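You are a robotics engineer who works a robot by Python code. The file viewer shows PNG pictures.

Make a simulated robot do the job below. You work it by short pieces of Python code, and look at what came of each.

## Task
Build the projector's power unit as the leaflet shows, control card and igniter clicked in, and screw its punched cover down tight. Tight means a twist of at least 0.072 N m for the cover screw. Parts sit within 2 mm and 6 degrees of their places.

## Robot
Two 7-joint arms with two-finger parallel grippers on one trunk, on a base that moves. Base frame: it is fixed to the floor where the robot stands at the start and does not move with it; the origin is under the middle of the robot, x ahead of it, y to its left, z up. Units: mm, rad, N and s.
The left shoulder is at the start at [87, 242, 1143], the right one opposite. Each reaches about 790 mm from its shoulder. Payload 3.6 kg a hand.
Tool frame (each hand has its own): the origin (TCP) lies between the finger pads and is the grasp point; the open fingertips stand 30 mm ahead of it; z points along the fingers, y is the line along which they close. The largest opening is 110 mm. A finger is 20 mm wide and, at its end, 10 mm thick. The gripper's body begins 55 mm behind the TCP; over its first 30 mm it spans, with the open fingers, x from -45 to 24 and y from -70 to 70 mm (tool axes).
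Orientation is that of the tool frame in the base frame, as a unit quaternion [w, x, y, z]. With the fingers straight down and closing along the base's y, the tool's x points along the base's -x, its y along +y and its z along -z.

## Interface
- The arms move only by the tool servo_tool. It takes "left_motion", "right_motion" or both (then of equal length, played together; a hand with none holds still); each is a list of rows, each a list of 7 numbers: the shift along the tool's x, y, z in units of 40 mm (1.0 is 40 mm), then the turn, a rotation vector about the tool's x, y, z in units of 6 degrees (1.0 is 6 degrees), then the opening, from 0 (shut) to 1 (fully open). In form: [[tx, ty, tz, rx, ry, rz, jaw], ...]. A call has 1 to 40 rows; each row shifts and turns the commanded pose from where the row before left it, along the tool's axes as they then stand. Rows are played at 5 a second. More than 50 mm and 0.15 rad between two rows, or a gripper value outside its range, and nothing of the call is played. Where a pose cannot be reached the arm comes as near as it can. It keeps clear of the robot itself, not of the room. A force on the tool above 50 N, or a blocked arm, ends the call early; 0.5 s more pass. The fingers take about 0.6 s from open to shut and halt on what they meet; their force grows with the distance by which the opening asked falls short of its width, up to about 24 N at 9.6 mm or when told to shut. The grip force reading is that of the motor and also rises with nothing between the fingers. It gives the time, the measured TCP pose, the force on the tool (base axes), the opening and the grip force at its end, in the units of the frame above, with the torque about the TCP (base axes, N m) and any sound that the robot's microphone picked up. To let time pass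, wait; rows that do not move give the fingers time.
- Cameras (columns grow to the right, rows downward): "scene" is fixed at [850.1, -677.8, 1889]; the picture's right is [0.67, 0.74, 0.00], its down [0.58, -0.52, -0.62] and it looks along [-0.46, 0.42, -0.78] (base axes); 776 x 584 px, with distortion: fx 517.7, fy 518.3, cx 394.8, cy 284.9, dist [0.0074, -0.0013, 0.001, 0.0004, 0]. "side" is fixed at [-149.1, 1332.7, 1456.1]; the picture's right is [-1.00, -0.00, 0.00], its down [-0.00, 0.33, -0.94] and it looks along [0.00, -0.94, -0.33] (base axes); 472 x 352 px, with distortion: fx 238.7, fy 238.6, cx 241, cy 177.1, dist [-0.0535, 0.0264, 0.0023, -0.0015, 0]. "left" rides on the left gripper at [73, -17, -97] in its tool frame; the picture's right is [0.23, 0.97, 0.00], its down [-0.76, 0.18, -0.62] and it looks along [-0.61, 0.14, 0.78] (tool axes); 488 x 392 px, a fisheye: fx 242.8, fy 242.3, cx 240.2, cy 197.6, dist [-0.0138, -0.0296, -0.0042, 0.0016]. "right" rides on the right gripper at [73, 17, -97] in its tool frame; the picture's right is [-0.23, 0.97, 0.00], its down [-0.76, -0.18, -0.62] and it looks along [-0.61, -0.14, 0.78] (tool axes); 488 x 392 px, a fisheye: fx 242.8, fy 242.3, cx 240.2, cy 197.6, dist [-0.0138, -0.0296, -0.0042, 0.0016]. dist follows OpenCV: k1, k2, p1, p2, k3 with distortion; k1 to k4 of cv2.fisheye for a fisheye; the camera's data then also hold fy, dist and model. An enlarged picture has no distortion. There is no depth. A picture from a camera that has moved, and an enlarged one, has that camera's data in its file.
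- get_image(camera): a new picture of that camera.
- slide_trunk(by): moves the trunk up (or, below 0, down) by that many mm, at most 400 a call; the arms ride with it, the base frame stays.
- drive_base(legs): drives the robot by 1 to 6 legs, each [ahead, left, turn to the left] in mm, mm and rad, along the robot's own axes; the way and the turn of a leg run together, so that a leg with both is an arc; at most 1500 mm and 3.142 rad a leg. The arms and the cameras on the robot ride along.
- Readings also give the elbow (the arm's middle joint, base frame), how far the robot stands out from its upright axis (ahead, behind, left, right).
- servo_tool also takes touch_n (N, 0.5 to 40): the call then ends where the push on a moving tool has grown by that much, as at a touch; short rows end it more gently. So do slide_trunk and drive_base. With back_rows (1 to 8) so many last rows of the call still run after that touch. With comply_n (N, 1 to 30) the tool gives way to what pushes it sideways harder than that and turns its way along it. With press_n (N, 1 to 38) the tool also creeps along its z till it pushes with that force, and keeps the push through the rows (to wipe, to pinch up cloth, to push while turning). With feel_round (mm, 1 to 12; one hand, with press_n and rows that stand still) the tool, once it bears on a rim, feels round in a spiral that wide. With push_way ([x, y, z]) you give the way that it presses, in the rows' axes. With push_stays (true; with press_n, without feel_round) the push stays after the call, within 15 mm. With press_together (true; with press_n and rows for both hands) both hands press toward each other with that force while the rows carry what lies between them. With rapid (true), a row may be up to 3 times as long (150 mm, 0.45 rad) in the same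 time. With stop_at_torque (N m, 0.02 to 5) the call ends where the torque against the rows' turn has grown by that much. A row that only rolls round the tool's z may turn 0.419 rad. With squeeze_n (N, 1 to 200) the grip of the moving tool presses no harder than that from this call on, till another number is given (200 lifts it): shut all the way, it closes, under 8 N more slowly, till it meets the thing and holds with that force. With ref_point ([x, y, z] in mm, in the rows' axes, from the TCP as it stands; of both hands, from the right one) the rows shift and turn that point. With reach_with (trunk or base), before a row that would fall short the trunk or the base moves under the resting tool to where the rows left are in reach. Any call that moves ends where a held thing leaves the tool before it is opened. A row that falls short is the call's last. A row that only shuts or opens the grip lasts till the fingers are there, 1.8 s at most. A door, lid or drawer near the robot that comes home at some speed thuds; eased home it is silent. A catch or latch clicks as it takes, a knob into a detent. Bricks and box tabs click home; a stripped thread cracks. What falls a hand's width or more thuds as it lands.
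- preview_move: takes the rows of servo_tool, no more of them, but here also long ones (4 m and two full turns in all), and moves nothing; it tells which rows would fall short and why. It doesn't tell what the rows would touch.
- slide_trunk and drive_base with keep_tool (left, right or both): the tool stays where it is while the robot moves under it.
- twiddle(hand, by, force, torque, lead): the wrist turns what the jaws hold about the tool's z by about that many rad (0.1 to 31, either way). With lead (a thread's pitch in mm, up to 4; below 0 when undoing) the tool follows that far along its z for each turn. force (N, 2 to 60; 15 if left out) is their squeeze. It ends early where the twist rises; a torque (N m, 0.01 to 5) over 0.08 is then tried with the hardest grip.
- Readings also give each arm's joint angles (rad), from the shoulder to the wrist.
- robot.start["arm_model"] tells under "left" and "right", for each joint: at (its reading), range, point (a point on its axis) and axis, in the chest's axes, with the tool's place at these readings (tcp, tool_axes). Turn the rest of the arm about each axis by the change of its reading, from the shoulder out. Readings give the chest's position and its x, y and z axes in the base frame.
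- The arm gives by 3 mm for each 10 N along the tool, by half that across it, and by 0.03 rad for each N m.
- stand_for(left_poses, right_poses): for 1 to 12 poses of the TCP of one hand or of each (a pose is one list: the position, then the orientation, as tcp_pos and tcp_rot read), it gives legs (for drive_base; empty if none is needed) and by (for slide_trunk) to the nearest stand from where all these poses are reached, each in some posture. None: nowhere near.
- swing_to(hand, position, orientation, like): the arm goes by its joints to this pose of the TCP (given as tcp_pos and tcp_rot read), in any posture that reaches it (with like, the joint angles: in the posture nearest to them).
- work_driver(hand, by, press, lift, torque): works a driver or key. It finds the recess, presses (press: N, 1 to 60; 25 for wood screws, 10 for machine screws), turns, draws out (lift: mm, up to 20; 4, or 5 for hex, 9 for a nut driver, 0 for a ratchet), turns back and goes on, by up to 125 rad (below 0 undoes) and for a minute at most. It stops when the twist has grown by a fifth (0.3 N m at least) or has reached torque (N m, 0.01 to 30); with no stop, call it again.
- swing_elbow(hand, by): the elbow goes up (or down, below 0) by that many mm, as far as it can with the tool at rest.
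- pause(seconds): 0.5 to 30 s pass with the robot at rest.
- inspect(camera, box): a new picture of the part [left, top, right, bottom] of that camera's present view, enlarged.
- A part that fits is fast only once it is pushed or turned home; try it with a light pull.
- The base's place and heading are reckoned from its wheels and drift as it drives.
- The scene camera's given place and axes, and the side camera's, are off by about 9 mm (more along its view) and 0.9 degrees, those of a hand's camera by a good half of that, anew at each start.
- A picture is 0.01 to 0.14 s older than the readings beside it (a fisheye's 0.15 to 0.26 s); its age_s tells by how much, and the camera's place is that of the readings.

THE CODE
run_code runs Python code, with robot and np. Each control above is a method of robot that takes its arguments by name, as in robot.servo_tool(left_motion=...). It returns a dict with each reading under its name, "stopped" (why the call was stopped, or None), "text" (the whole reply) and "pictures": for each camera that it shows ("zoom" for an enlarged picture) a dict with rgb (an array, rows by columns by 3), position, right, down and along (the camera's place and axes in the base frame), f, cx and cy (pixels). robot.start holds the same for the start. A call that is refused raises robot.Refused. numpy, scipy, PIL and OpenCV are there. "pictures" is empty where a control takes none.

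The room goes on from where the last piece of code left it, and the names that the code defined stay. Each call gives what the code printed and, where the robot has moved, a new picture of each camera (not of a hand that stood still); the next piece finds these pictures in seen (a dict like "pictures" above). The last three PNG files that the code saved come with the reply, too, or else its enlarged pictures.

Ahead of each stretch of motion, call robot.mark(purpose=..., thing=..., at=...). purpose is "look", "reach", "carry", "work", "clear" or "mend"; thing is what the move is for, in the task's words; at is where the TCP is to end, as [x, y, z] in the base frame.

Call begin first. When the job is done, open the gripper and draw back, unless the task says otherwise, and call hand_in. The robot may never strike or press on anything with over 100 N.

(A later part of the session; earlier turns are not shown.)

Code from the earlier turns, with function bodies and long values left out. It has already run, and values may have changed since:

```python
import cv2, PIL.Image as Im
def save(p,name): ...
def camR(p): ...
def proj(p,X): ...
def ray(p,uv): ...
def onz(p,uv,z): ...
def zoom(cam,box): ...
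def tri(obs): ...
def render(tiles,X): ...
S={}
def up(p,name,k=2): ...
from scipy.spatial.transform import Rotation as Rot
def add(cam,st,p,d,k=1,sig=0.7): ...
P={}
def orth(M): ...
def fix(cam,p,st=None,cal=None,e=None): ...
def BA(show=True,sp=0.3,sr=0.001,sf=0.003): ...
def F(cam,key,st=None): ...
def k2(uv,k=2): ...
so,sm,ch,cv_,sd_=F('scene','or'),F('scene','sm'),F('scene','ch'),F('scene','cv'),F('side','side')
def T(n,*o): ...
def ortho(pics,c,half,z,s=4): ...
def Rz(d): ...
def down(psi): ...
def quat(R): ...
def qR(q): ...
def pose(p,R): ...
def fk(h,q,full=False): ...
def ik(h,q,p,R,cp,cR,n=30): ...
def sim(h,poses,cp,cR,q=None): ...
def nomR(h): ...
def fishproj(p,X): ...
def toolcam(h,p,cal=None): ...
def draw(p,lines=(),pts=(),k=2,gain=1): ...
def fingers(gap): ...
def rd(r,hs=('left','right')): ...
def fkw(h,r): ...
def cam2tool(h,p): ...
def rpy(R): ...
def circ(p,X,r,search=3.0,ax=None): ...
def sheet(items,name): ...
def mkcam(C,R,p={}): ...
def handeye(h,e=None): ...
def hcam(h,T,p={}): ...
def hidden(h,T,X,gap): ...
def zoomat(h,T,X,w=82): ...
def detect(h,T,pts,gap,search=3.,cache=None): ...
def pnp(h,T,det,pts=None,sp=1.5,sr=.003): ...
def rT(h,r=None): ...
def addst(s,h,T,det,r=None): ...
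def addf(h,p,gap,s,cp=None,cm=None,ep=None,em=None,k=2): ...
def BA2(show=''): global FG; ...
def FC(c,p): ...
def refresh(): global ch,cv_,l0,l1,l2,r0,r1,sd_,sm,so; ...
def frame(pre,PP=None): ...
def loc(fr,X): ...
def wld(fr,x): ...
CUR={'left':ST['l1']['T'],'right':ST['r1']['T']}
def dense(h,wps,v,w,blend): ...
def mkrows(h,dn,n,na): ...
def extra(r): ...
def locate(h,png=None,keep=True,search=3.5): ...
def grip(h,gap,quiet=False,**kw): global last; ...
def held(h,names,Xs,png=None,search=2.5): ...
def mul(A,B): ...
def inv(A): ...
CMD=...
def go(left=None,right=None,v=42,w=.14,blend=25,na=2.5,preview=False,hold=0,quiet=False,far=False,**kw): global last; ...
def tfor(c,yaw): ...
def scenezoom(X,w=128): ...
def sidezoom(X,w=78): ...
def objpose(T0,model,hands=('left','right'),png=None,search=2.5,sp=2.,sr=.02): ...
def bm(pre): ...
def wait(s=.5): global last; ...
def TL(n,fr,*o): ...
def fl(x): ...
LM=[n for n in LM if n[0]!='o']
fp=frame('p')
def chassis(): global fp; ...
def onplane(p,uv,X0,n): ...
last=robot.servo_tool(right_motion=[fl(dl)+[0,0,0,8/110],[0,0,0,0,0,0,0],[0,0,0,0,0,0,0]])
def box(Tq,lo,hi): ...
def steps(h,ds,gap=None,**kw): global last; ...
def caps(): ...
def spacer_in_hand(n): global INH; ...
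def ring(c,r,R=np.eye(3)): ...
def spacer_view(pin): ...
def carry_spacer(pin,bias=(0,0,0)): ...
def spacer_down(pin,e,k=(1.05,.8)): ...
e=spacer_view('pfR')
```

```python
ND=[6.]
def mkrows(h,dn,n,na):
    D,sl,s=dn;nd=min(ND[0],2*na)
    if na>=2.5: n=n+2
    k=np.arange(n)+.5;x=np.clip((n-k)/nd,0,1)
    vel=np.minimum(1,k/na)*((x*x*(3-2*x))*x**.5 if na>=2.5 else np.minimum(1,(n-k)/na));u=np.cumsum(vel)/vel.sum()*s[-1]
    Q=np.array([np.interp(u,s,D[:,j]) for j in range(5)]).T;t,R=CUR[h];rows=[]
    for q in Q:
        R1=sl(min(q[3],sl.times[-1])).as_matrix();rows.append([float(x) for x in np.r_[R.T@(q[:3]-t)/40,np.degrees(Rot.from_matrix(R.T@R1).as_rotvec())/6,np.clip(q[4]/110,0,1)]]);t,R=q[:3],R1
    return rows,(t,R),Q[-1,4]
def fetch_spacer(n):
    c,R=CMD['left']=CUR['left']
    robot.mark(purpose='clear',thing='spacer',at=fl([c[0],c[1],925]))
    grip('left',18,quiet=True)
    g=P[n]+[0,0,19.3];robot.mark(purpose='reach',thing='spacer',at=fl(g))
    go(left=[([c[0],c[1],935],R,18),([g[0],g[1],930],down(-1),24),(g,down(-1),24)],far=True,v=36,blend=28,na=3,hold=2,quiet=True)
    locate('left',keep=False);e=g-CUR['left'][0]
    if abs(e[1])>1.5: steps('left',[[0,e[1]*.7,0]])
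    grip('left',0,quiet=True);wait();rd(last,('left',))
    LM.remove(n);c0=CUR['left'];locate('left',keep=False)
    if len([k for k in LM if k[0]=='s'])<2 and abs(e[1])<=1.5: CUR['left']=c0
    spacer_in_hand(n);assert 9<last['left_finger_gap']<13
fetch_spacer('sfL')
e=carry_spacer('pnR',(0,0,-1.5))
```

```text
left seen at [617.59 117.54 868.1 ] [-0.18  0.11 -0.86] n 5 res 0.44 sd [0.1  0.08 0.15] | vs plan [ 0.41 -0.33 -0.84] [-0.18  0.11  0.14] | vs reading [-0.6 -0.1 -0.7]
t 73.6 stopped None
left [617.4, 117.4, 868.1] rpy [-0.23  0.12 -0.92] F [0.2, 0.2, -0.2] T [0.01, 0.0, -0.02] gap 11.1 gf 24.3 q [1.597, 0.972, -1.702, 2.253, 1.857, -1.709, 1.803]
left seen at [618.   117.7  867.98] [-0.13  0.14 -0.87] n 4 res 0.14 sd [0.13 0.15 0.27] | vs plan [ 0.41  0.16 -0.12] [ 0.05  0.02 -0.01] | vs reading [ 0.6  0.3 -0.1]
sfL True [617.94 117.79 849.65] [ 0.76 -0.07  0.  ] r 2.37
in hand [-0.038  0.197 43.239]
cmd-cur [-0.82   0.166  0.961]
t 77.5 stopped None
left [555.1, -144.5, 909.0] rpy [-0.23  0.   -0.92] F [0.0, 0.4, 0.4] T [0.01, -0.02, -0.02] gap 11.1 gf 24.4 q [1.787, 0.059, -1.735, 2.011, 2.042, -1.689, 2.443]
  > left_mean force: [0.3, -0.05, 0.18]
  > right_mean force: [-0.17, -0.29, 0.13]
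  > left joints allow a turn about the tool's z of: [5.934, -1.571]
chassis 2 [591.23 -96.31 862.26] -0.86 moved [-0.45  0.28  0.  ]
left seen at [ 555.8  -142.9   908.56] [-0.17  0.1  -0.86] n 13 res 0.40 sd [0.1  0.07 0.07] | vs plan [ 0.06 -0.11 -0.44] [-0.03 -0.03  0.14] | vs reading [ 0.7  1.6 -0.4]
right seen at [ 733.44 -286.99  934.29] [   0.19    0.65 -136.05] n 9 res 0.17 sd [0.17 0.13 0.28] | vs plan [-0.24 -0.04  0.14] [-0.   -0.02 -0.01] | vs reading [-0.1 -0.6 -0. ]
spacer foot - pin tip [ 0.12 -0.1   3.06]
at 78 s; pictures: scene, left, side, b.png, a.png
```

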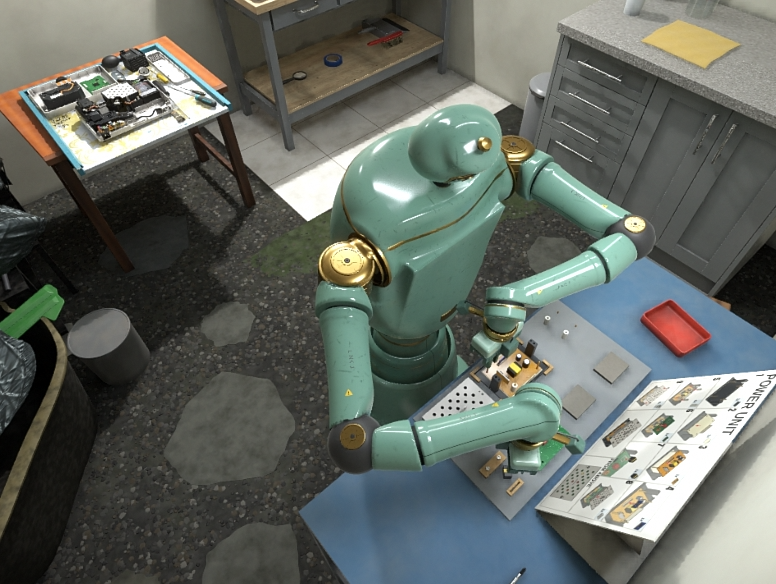

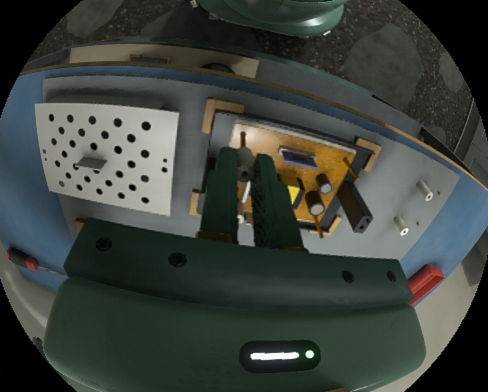

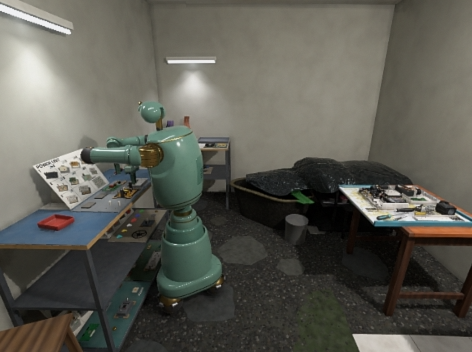

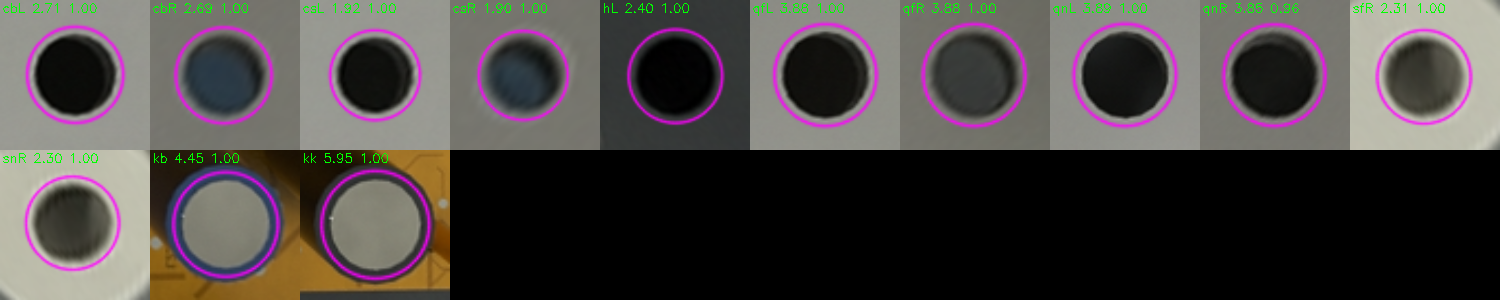

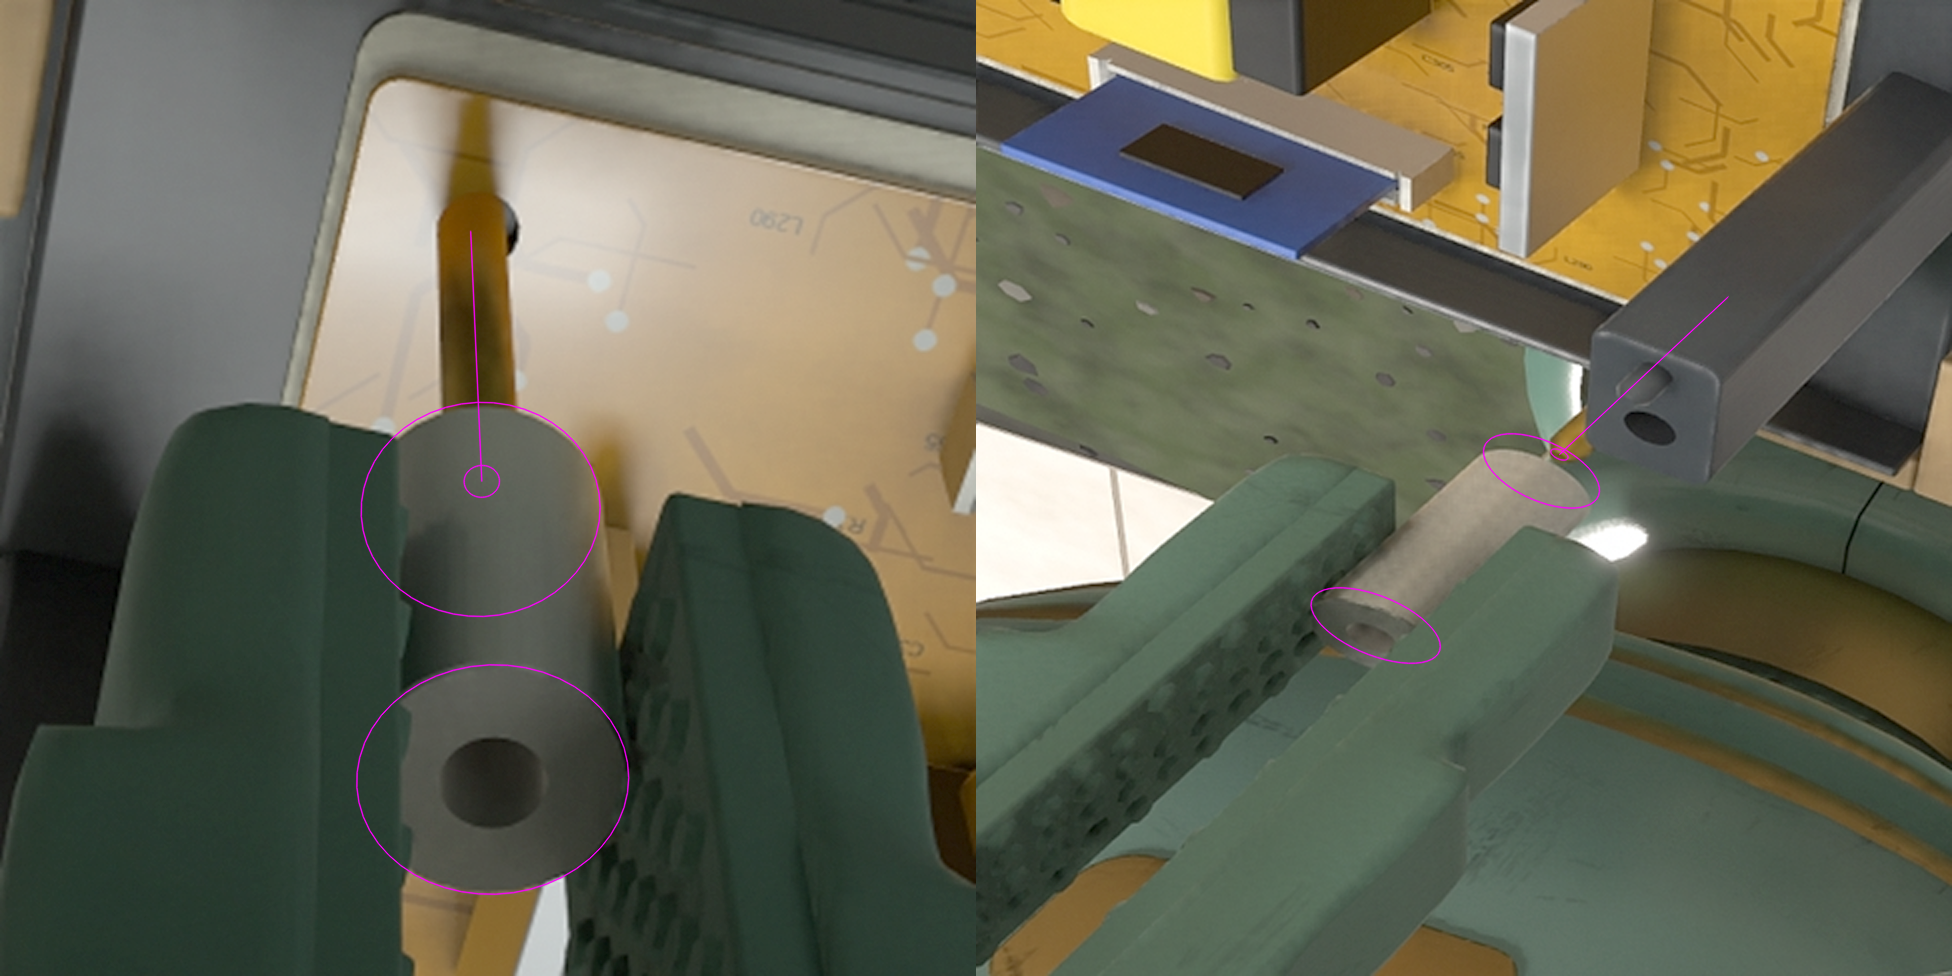

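```python
def descent(e,depth,slow=2.8,k=.7):
    a=e[2]+slow;n=int(np.ceil(a/.85));ds=[[-e[0]*k/2*(i<2),-e[1]*k/2*(i<2),-a/n] for i in range(n)]
    rest=depth-slow;prof=np.array([1.3,2.2,3.2]+[4.4]*max(0,int(round((rest-13.4)/4.4)))+[3.2,2,1.,.5]);prof*=rest/prof.sum()
    return ds+[[0,0,-p] for p in prof]
def spacer_down(pin,e):
    steps('left',descent(e,31.8),touch_n=7);ok=not last['stopped']
    wait();locate('left',keep=False);e=spacer_view(pin);return ok and e[2]<-30
ok=spacer_down('pnR',e*[0,1,1]);print(ok)
```

```text
t 81.3 stopped None
left [556.0, -143.1, 874.6] rpy [-0.11  0.   -0.92] F [2.1, -0.3, 0.8] T [0.01, -0.08, -0.02] gap 11.1 gf 23.9 q [1.7, 0.056, -1.778, 1.99, 1.936, -1.679, 2.438]
  > left joints allow a turn about the tool's z of: [5.934, -0.698]
left seen at [ 555.76 -142.7   873.63] [-0.13  0.02 -0.81] n 10 res 0.39 sd [0.07 0.06 0.07] | vs plan [-0.05  0.13 -0.08] [ 0.03 -0.08  0.05] | vs reading [ 0.3 -0.1 -0.3]
spacer foot - pin tip [  0.13   0.13 -31.88]
True
at 82 s; pictures: scene, left, side, a.png
```

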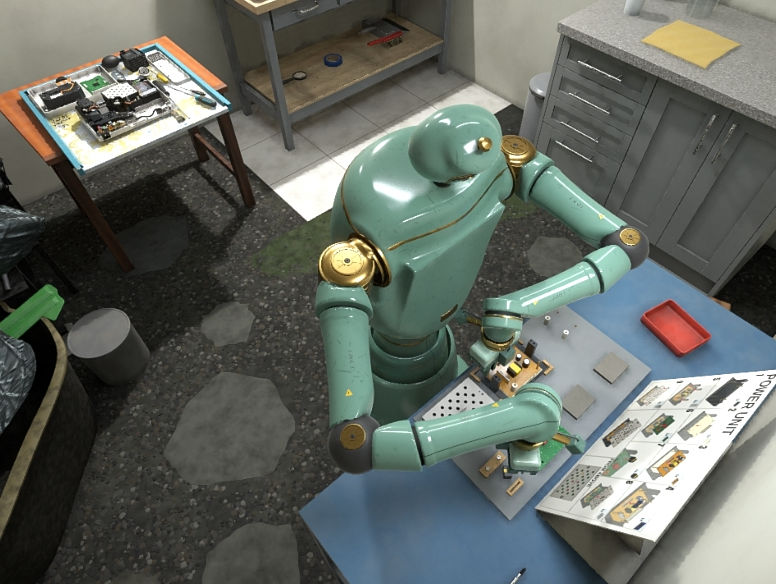

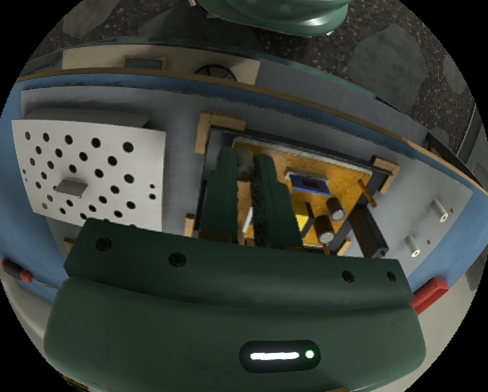

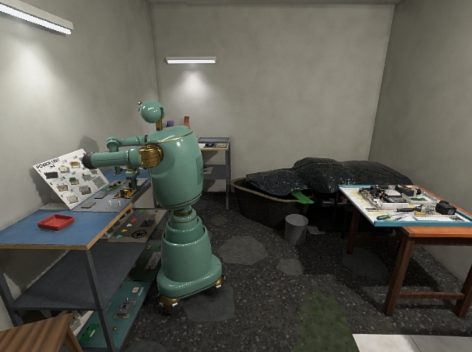

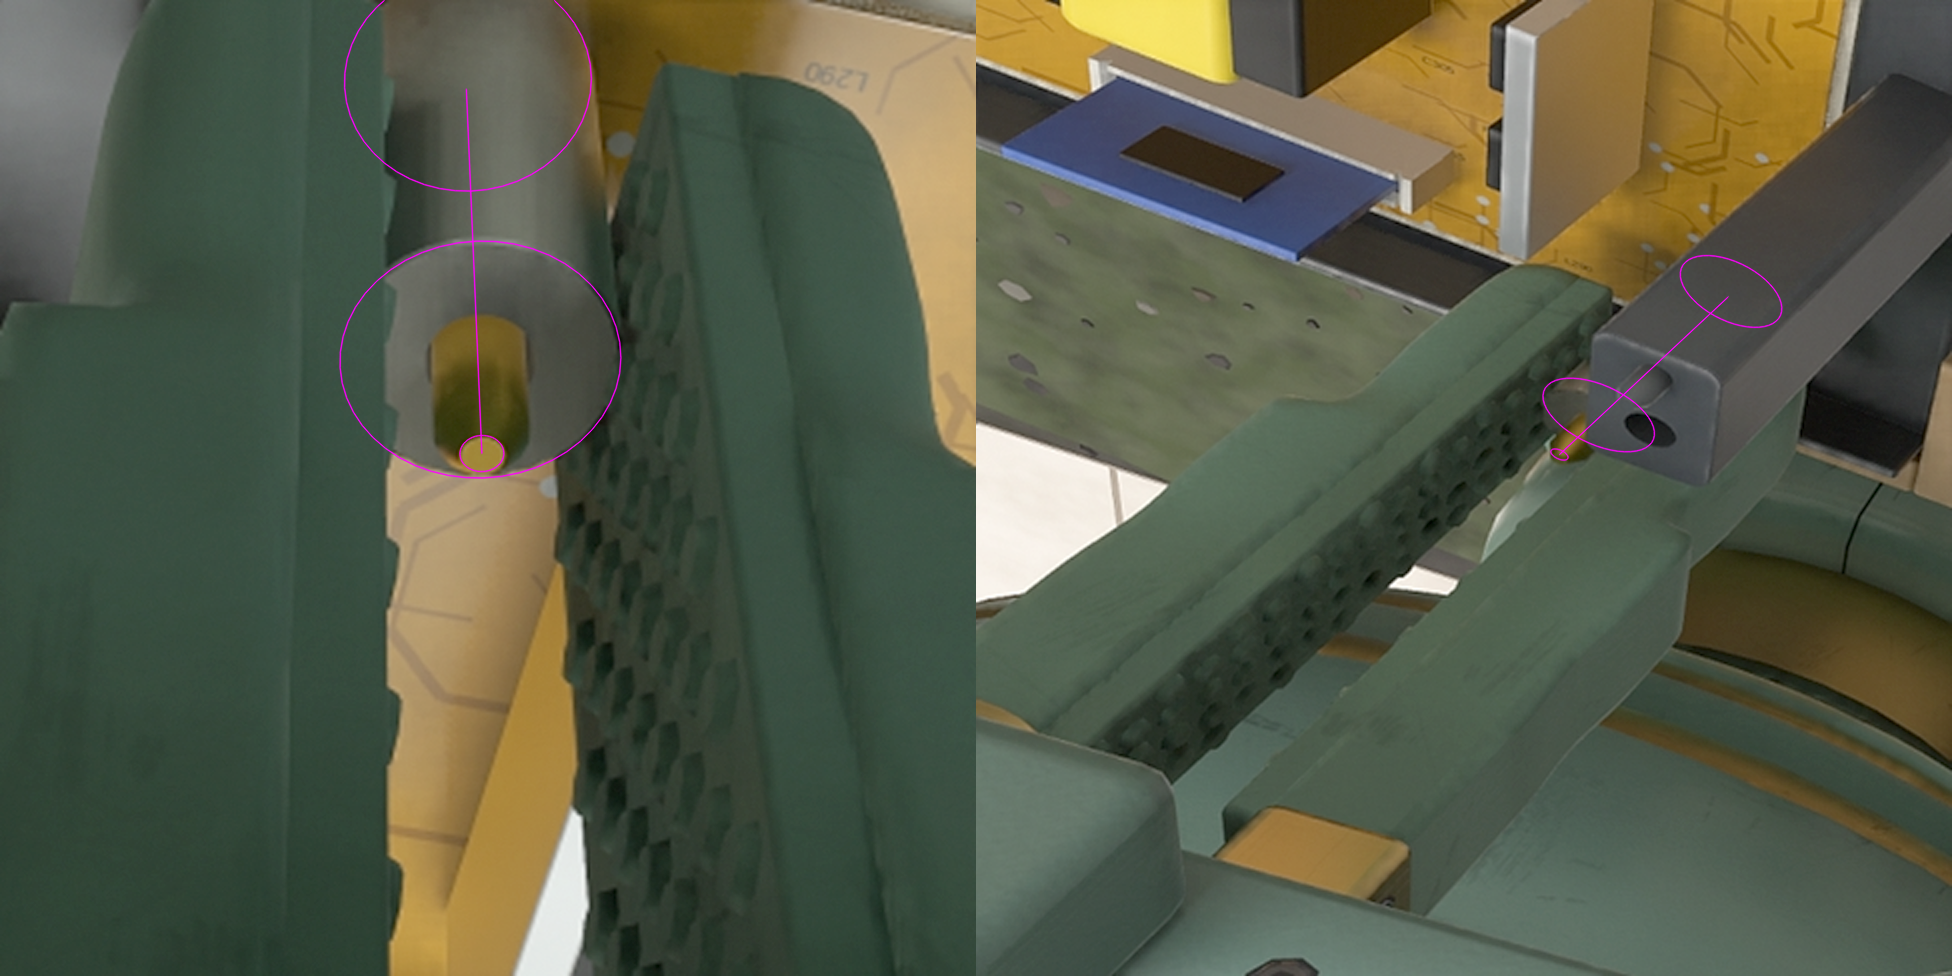

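```python
fetch_spacer('sfR')
e=carry_spacer('pfL',(0,0,-2))
if np.linalg.norm(e[:2])<.8: print(spacer_down('pfL',e))
```

```text
left seen at [616.5   69.98 867.61] [-0.19  0.24 -1.35] n 5 res 0.47 sd [0.07 0.06 0.14] | vs plan [ 0.1   0.08 -1.33] [-0.19  0.24 -0.35] | vs reading [ 0.8  0.9 -1. ]
t 87.0 stopped None
left [616.1, 69.3, 868.6] rpy [-0.23  0.35 -1.37] F [-0.8, 0.0, 2.1] T [0.03, 0.03, 0.0] gap 11.3 gf 24.0 q [1.625, 0.808, -1.733, 2.225, 1.866, -1.705, 1.929]
left seen at [616.89  70.11 867.72] [-0.11  0.27 -1.33] n 4 res 0.36 sd [0.07 0.07 0.18] | vs plan [0.38 0.13 0.11] [0.08 0.02 0.02] | vs reading [ 0.8  0.8 -0.9]
sfR False [616.22  69.97 849.64] [-0.19  0.07  0.  ] r 2.34
in hand [-0.082  0.145 42.866]
cmd-cur [-0.095 -0.084  1.334]
t 90.1 stopped None
left [627.3, -50.5, 908.7] rpy [-0.22  0.46 -1.37] F [0.2, 1.0, 0.0] T [0.0, 0.01, -0.03] gap 11.3 gf 24.0 q [1.747, 0.4, -1.703, 2.035, 2.046, -1.744, 2.147]
  > left_mean force: [-0.02, -0.05, -0.52]
  > right_mean force: [0.18, 0.1, 0.08]
  > left joints allow a turn about the tool's z of: [5.76, -1.745]
chassis 1 [591.23 -96.32 862.26] -0.86 moved [-0.45  0.27  0.  ]
left seen at [626.94 -49.9  908.59] [-0.18  0.49 -1.33] n 11 res 0.42 sd [0.07 0.08 0.1 ] | vs plan [ 0.07 -0.07  0.46] [ 0.01  0.25 -0.33] | vs reading [-0.4  0.6 -0.1]
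right seen at [ 733.45 -286.92  934.27] [   0.19    0.66 -136.05] n 11 res 0.20 sd [0.14 0.11 0.23] | vs plan [ 0.02  0.06 -0.02] [0.   0.01 0.  ] | vs reading [-0.1 -0.5 -0. ]
spacer foot - pin tip [-0.11 -0.05  3.46]
t 94.2 stopped None
left [627.4, -50.7, 873.8] rpy [-0.11  0.23 -1.49] F [1.6, 0.6, 0.9] T [0.07, -0.11, -0.01] gap 11.3 gf 23.9 q [1.67, 0.391, -1.738, 2.012, 1.936, -1.709, 2.129]
  > left joints allow a turn about the tool's z of: [5.585, -1.047]
left seen at [627.17 -49.99 873.5 ] [-0.18  0.3  -1.33] n 9 res 0.48 sd [0.05 0.06 0.11] | vs plan [ 0.15 -0.13  0.18] [-0.   -0.19 -0.  ] | vs reading [-0.1  0.7 -0.1]
spacer foot - pin tip [  0.27  -0.15 -31.62]
True
at 95 s; pictures: scene, left, side, b.png, a.png
```

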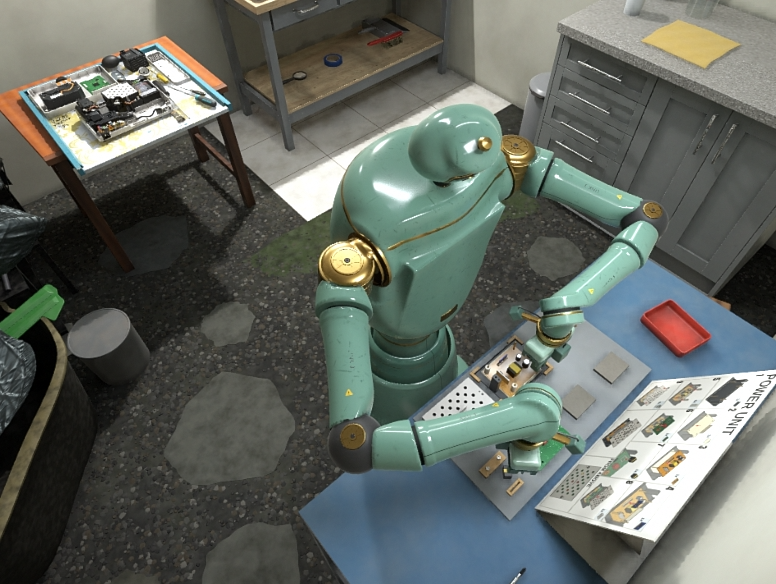

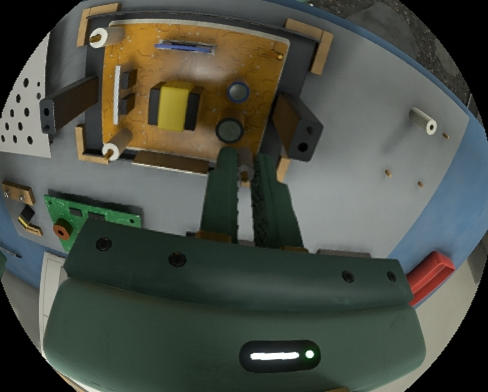

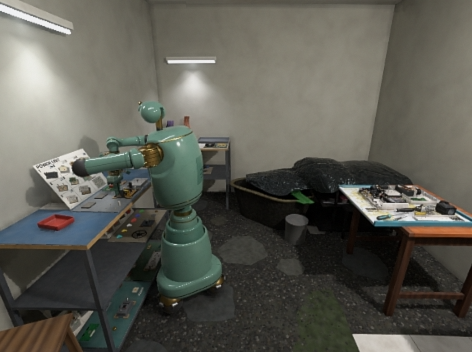

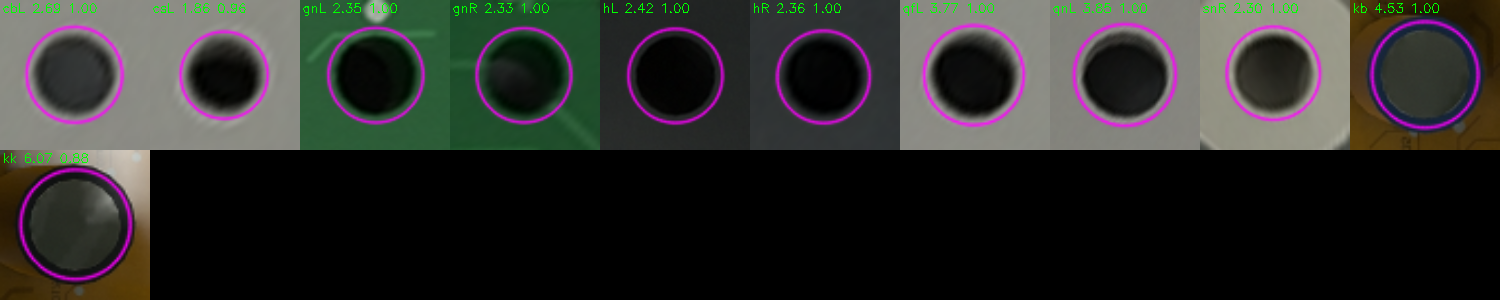

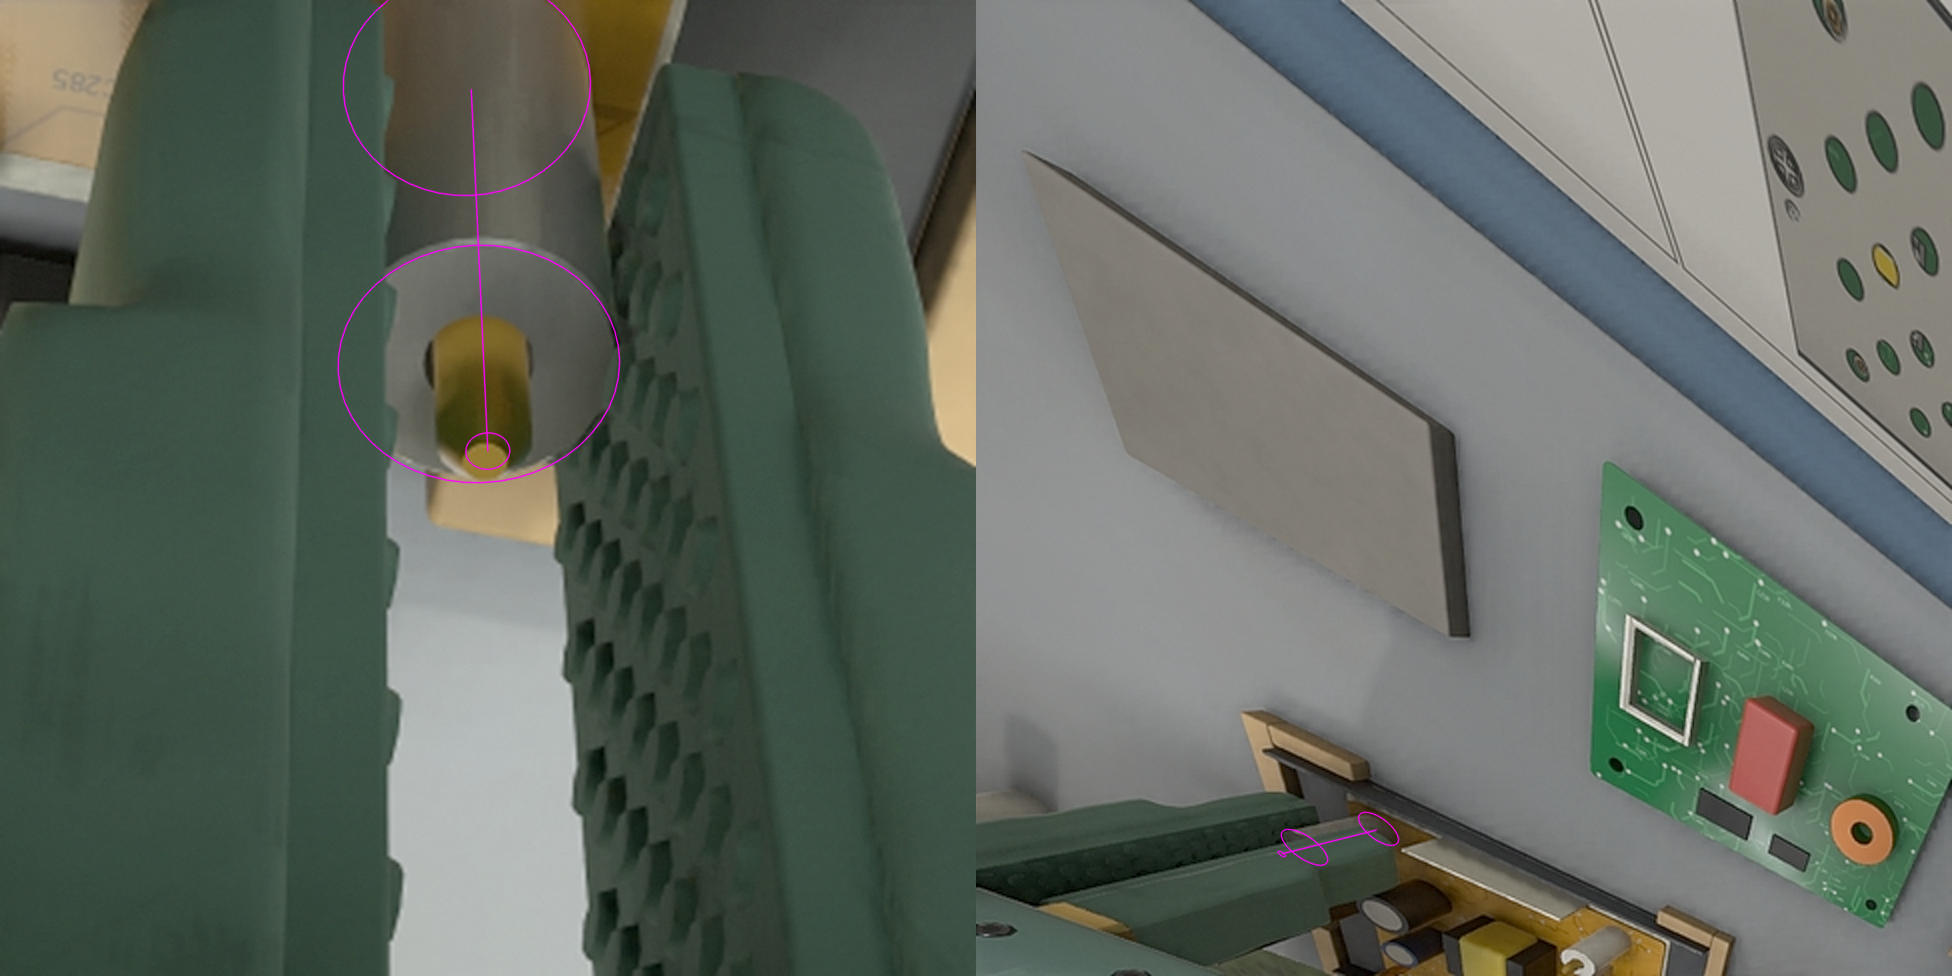

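```python
CUR['left']=(CUR['left'][0]+[0,0,-.6],down(-1.2))
fetch_spacer('snR')
e=carry_spacer('pnL',(0,0,-2))
if np.linalg.norm(e[:2])<.8: print(spacer_down('pnL',e))
fg=frame('g');locate('right',keep=False)
S['rg']=zoomat('right',CUR['right'],wld(fg,[0,12,8]),70);up(S['rg'],'b.png')
save(cv2.resize(sm['rgb'][30:240,400:630],None,fx=4,fy=4,interpolation=cv2.INTER_CUBIC),'c.png')
```

```text
left seen at [561.79  68.99 870.15] [-0.29  0.47 -1.29] n 2 res 0.08 sd [0.23 0.13 0.35] | vs plan [ 0.35 -1.79  1.21] [-0.29  0.47 -0.29] | vs reading [ 0.6 -1.1 -1.2]
t 98.9 stopped None
left [562.0, 71.2, 871.0] rpy [-0.34  0.46 -1.26] F [0.4, -0.3, 0.2] T [-0.01, 0.01, -0.03] gap 24.0 gf 0.1 q [1.623, 0.848, -1.772, 2.426, 1.82, -1.728, 2.103]
  > left joints allow a turn about the tool's z of: [5.236, -0.873]
t 100.3 stopped None
left [560.6, 71.2, 869.5] rpy [-0.45  0.58 -0.8 ] F [-0.6, -1.0, -0.4] T [0.0, -0.01, -0.04] gap 11.5 gf 23.9 q [1.623, 0.848, -1.772, 2.428, 1.82, -1.726, 2.114]
left seen at [560.97  71.53 869.47] [-0.45  0.57 -0.79] n 1 res 0.02 sd [0.82 0.93 1.01] | vs plan [-0.82  1.29 -0.68] [-0.16  0.11  0.5 ] | vs reading [ 0.4  0.3 -0. ]
snR True [561.31  71.28 849.64] [-0.13  0.5   0.  ] r 2.35
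in hand [-0.795  0.11  44.725]
cmd-cur [ 0.478  0.502 -0.531]
t 103.4 stopped None
left [555.4, -49.2, 911.5] rpy [-0.68  0.92 -1.14] F [0.0, 0.4, -0.7] T [0.05, 0.02, -0.04] gap 11.5 gf 24.4 q [1.78, 0.384, -1.742, 2.269, 2.009, -1.7, 2.379]
  > left_mean force: [0.47, 0.07, -0.4]
  > right_mean force: [-0.5, 0.17, 0.32]
  > left joints allow a turn about the tool's z of: [5.934, -0.698]
chassis 2 [591.24 -96.57 862.26] -0.89 moved [-0.44  0.02  0.  ]
left seen at [556.57 -48.84 910.86] [-0.64  0.86 -1.08] n 6 res 0.26 sd [0.31 0.2  0.44] | vs plan [-0.13 -0.34  0.86] [-0.19  0.28 -0.08] | vs reading [ 1.2  0.4 -0.6]
right seen at [ 733.47 -287.01  934.15] [   0.23    0.68 -136.05] n 9 res 0.15 sd [0.15 0.2  0.31] | vs plan [ 0.02 -0.09 -0.12] [0.04 0.02 0.01] | vs reading [-0.1 -0.6 -0.1]
spacer foot - pin tip [-0.38 -0.25  3.86]
t 107.4 stopped None
left [556.4, -48.1, 876.4] rpy [-0.68  1.04 -1.03] F [1.2, 1.4, -0.5] T [0.1, -0.05, 0.03] gap 11.5 gf 23.6 q [1.677, 0.382, -1.78, 2.239, 1.892, -1.698, 2.368]
  > left joints allow a turn about the tool's z of: [5.76, -0.698]
left seen at [556.74 -48.76 875.55] [-0.64  1.02 -1.06] n 4 res 0.10 sd [0.35 0.36 0.55] | vs plan [-0.1  -0.1   0.35] [-0.    0.16  0.02] | vs reading [ 0.3 -0.7 -0.9]
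spacer foot - pin tip [ -0.35  -0.18 -31.45]
True
right seen at [ 733.45 -286.8   934.12] [   0.26    0.66 -136.09] n 10 res 0.28 sd [0.14 0.13 0.25] | vs plan [-0.03  0.21 -0.03] [ 0.03 -0.02 -0.04] | vs reading [-0.2 -0.7 -0.2]
at 108 s; pictures: scene, left, side, a.png, b.png, c.png
```

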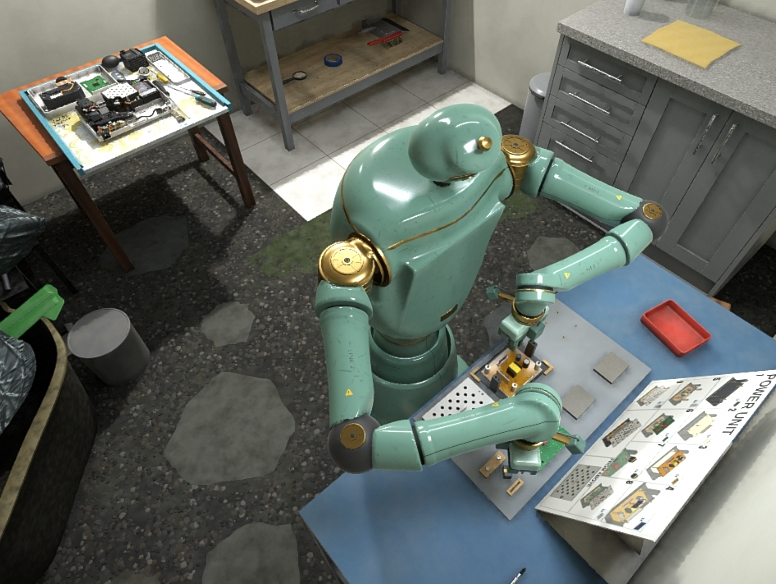

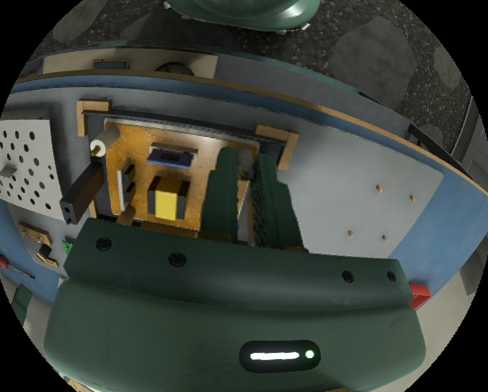

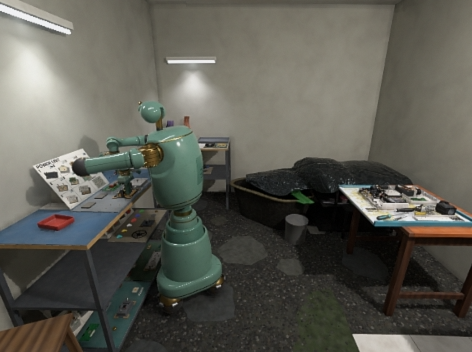

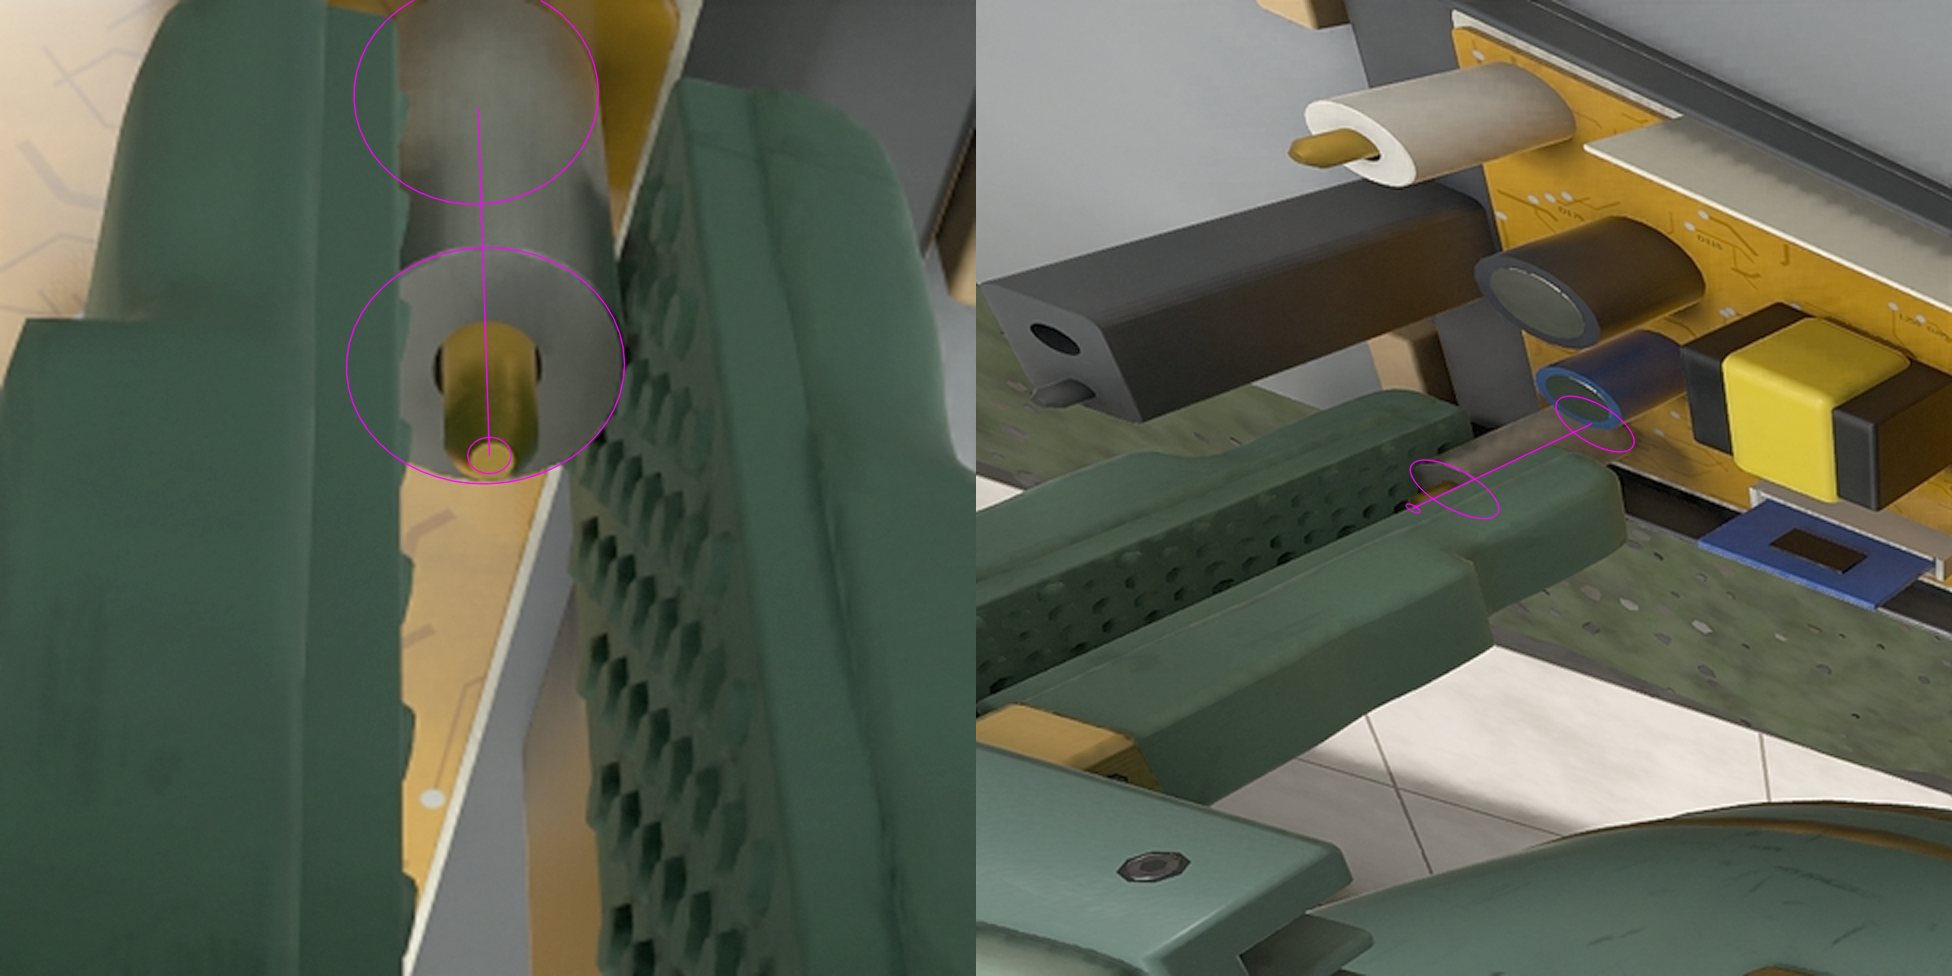

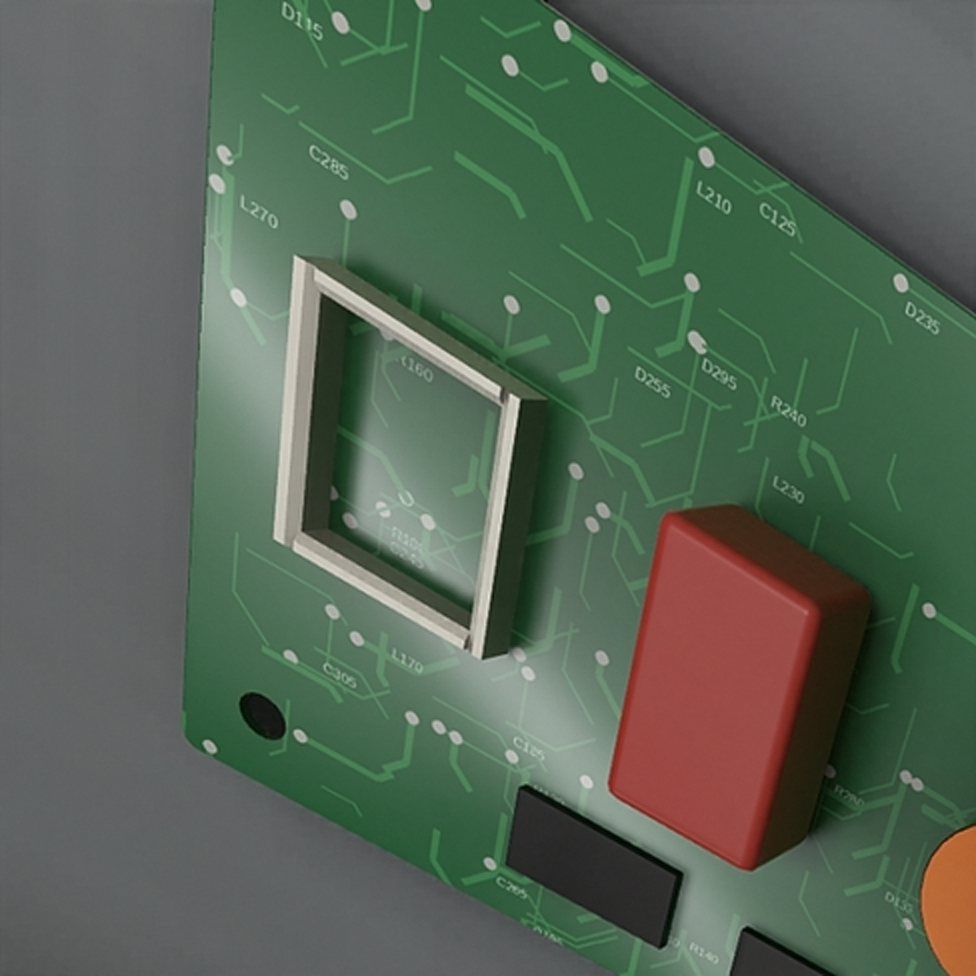

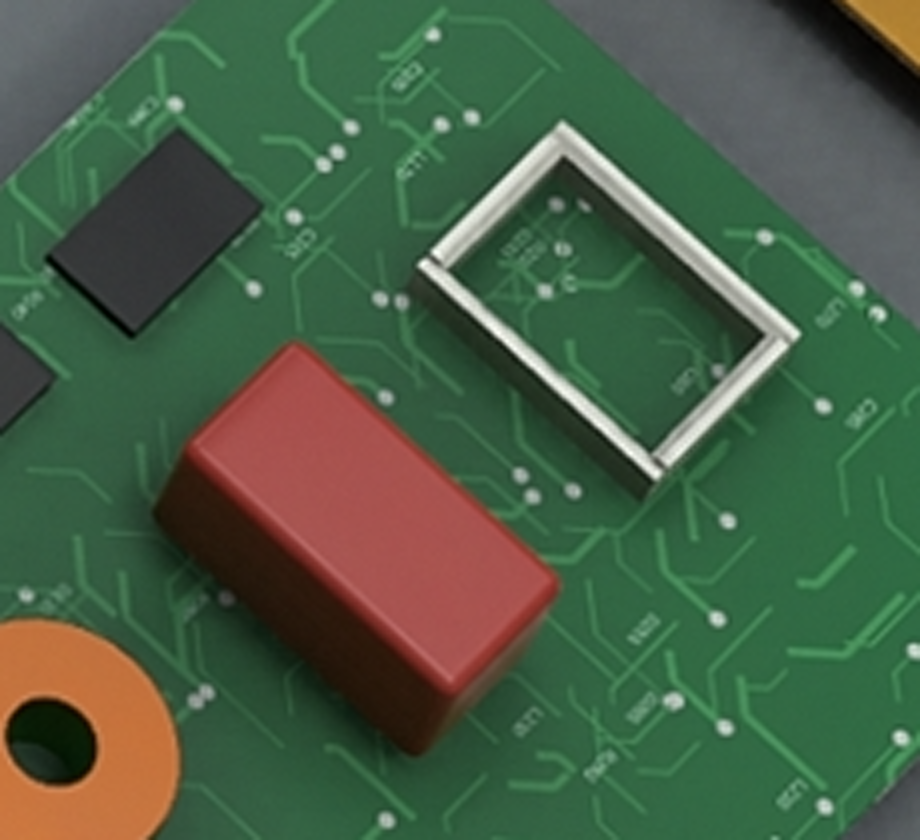

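```python
def k4(uv): return k2(uv,4)+[400,30]
FR=[TL(n,fg,(S['rg'],k2(a)),(sm,k4(b))) for n,a,b in [('fr nL',(273,537),(561,120)),('fr nR',(481,660),(416,263)),('fr fL',(295,256),(802,334)),('fr fR',(521,398),(656,482)),('red nL',(607,795),(295,338)),('red nR',(752,873),(183,447)),('red fL',(663,510),(563,581)),('red fR',(815,610),(448,695))]]
frL=np.mean(FR[:4],0);redL=np.mean(FR[4:],0);print(frL,redL)
c,R=CMD['left']=CUR['left']
robot.mark(purpose='clear',thing='spacer',at=[575,135,950])
grip('left',18,quiet=True)
g=wld(fg,[redL[0],redL[1],33.5]);Rg=down(fg[1]-90)
robot.mark(purpose='reach',thing='green board',at=fl(g))
CMD['right']=((CMD['right'][0]+2*CUR['right'][0])/3,CUR['right'][1])
WL=[([c[0],c[1],945],down(-1),18),([575,135,950],down(-1),18)];WR=[(g+[0,0,55],Rg,44),(g,Rg,44)]
go(left=WL,right=WR,far=True,v=36,blend=25,hold=2,na=3)
chassis();caps();locate('left','a.png',keep=False);locate('right','b.png',keep=False)
up(zoomat('left',CUR['left'],wld(fp,[0,0,-15]),100),'c.png')
```

```text
fr nL [-13.33  44.55   4.7 ] [0.01 0.01]
fr nR [-13.31  24.02   5.16] [0.1 0.1]
fr fL [13.37 43.49  6.52] [0.13 0.13]
fr fR [13.29 23.72  5.48] [0.04 0.04]
red nL [-14.47   5.03  16.76] [0.02 0.02]
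red nR [-14.59  -9.71  15.68] [0.27 0.27]
red fL [14.58  5.58 15.75] [0.02 0.02]
red fR [14.26 -9.36 15.21] [0.16 0.16]
[ 0.004 33.944  5.466] [-0.055 -2.115 15.847]
t 111.8 stopped None
left [573.8, 135.5, 949.0] rpy [-0.11  0.23 -1.15] F [-0.7, -0.3, 0.7] T [0.01, 0.01, -0.01] gap 18.2 gf 0.1 q [1.861, 1.105, -1.7, 2.464, 2.152, -1.829, 1.906]
right [735.6, -181.5, 868.1] rpy [  0.24  -0.08 -90.73] F [0.1, 1.1, -0.5] T [0.04, -0.02, 0.02] gap 42.5 gf 0.1 q [1.541, 0.431, -1.55, 1.649, -2.349, 1.829, -0.906]
  > left_mean force: [0.32, 0.25, 0.45]
  > right_mean force: [-0.14, 0.04, -0.1]
  > left joints allow a turn about the tool's z of: [5.585, -1.222]
  > right joints allow a turn about the tool's z of: [4.189, -2.269]
chassis 2 [591.21 -96.61 862.26] -0.86 moved [-0.47 -0.02  0.  ]
left seen at [573.28 134.03 949.29] [-0.02  0.23 -1.04] n 3 res 0.31 sd [0.41 0.64 0.94] | vs plan [-1.72 -0.97 -0.71] [-0.02  0.23 -0.04] | vs reading [-0.5 -1.5  0.3]
right seen at [ 736.03 -182.41  868.36] [  0.25  -0.05 -90.77] n 8 res 0.31 sd [0.06 0.08 0.16] | vs plan [-1.25 -1.26 -0.33] [ 0.25 -0.05  0.15] | vs reading [ 0.4 -0.9  0.3]
at 112 s; pictures: scene, right, left, side, a.png, b.png, c.png
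```

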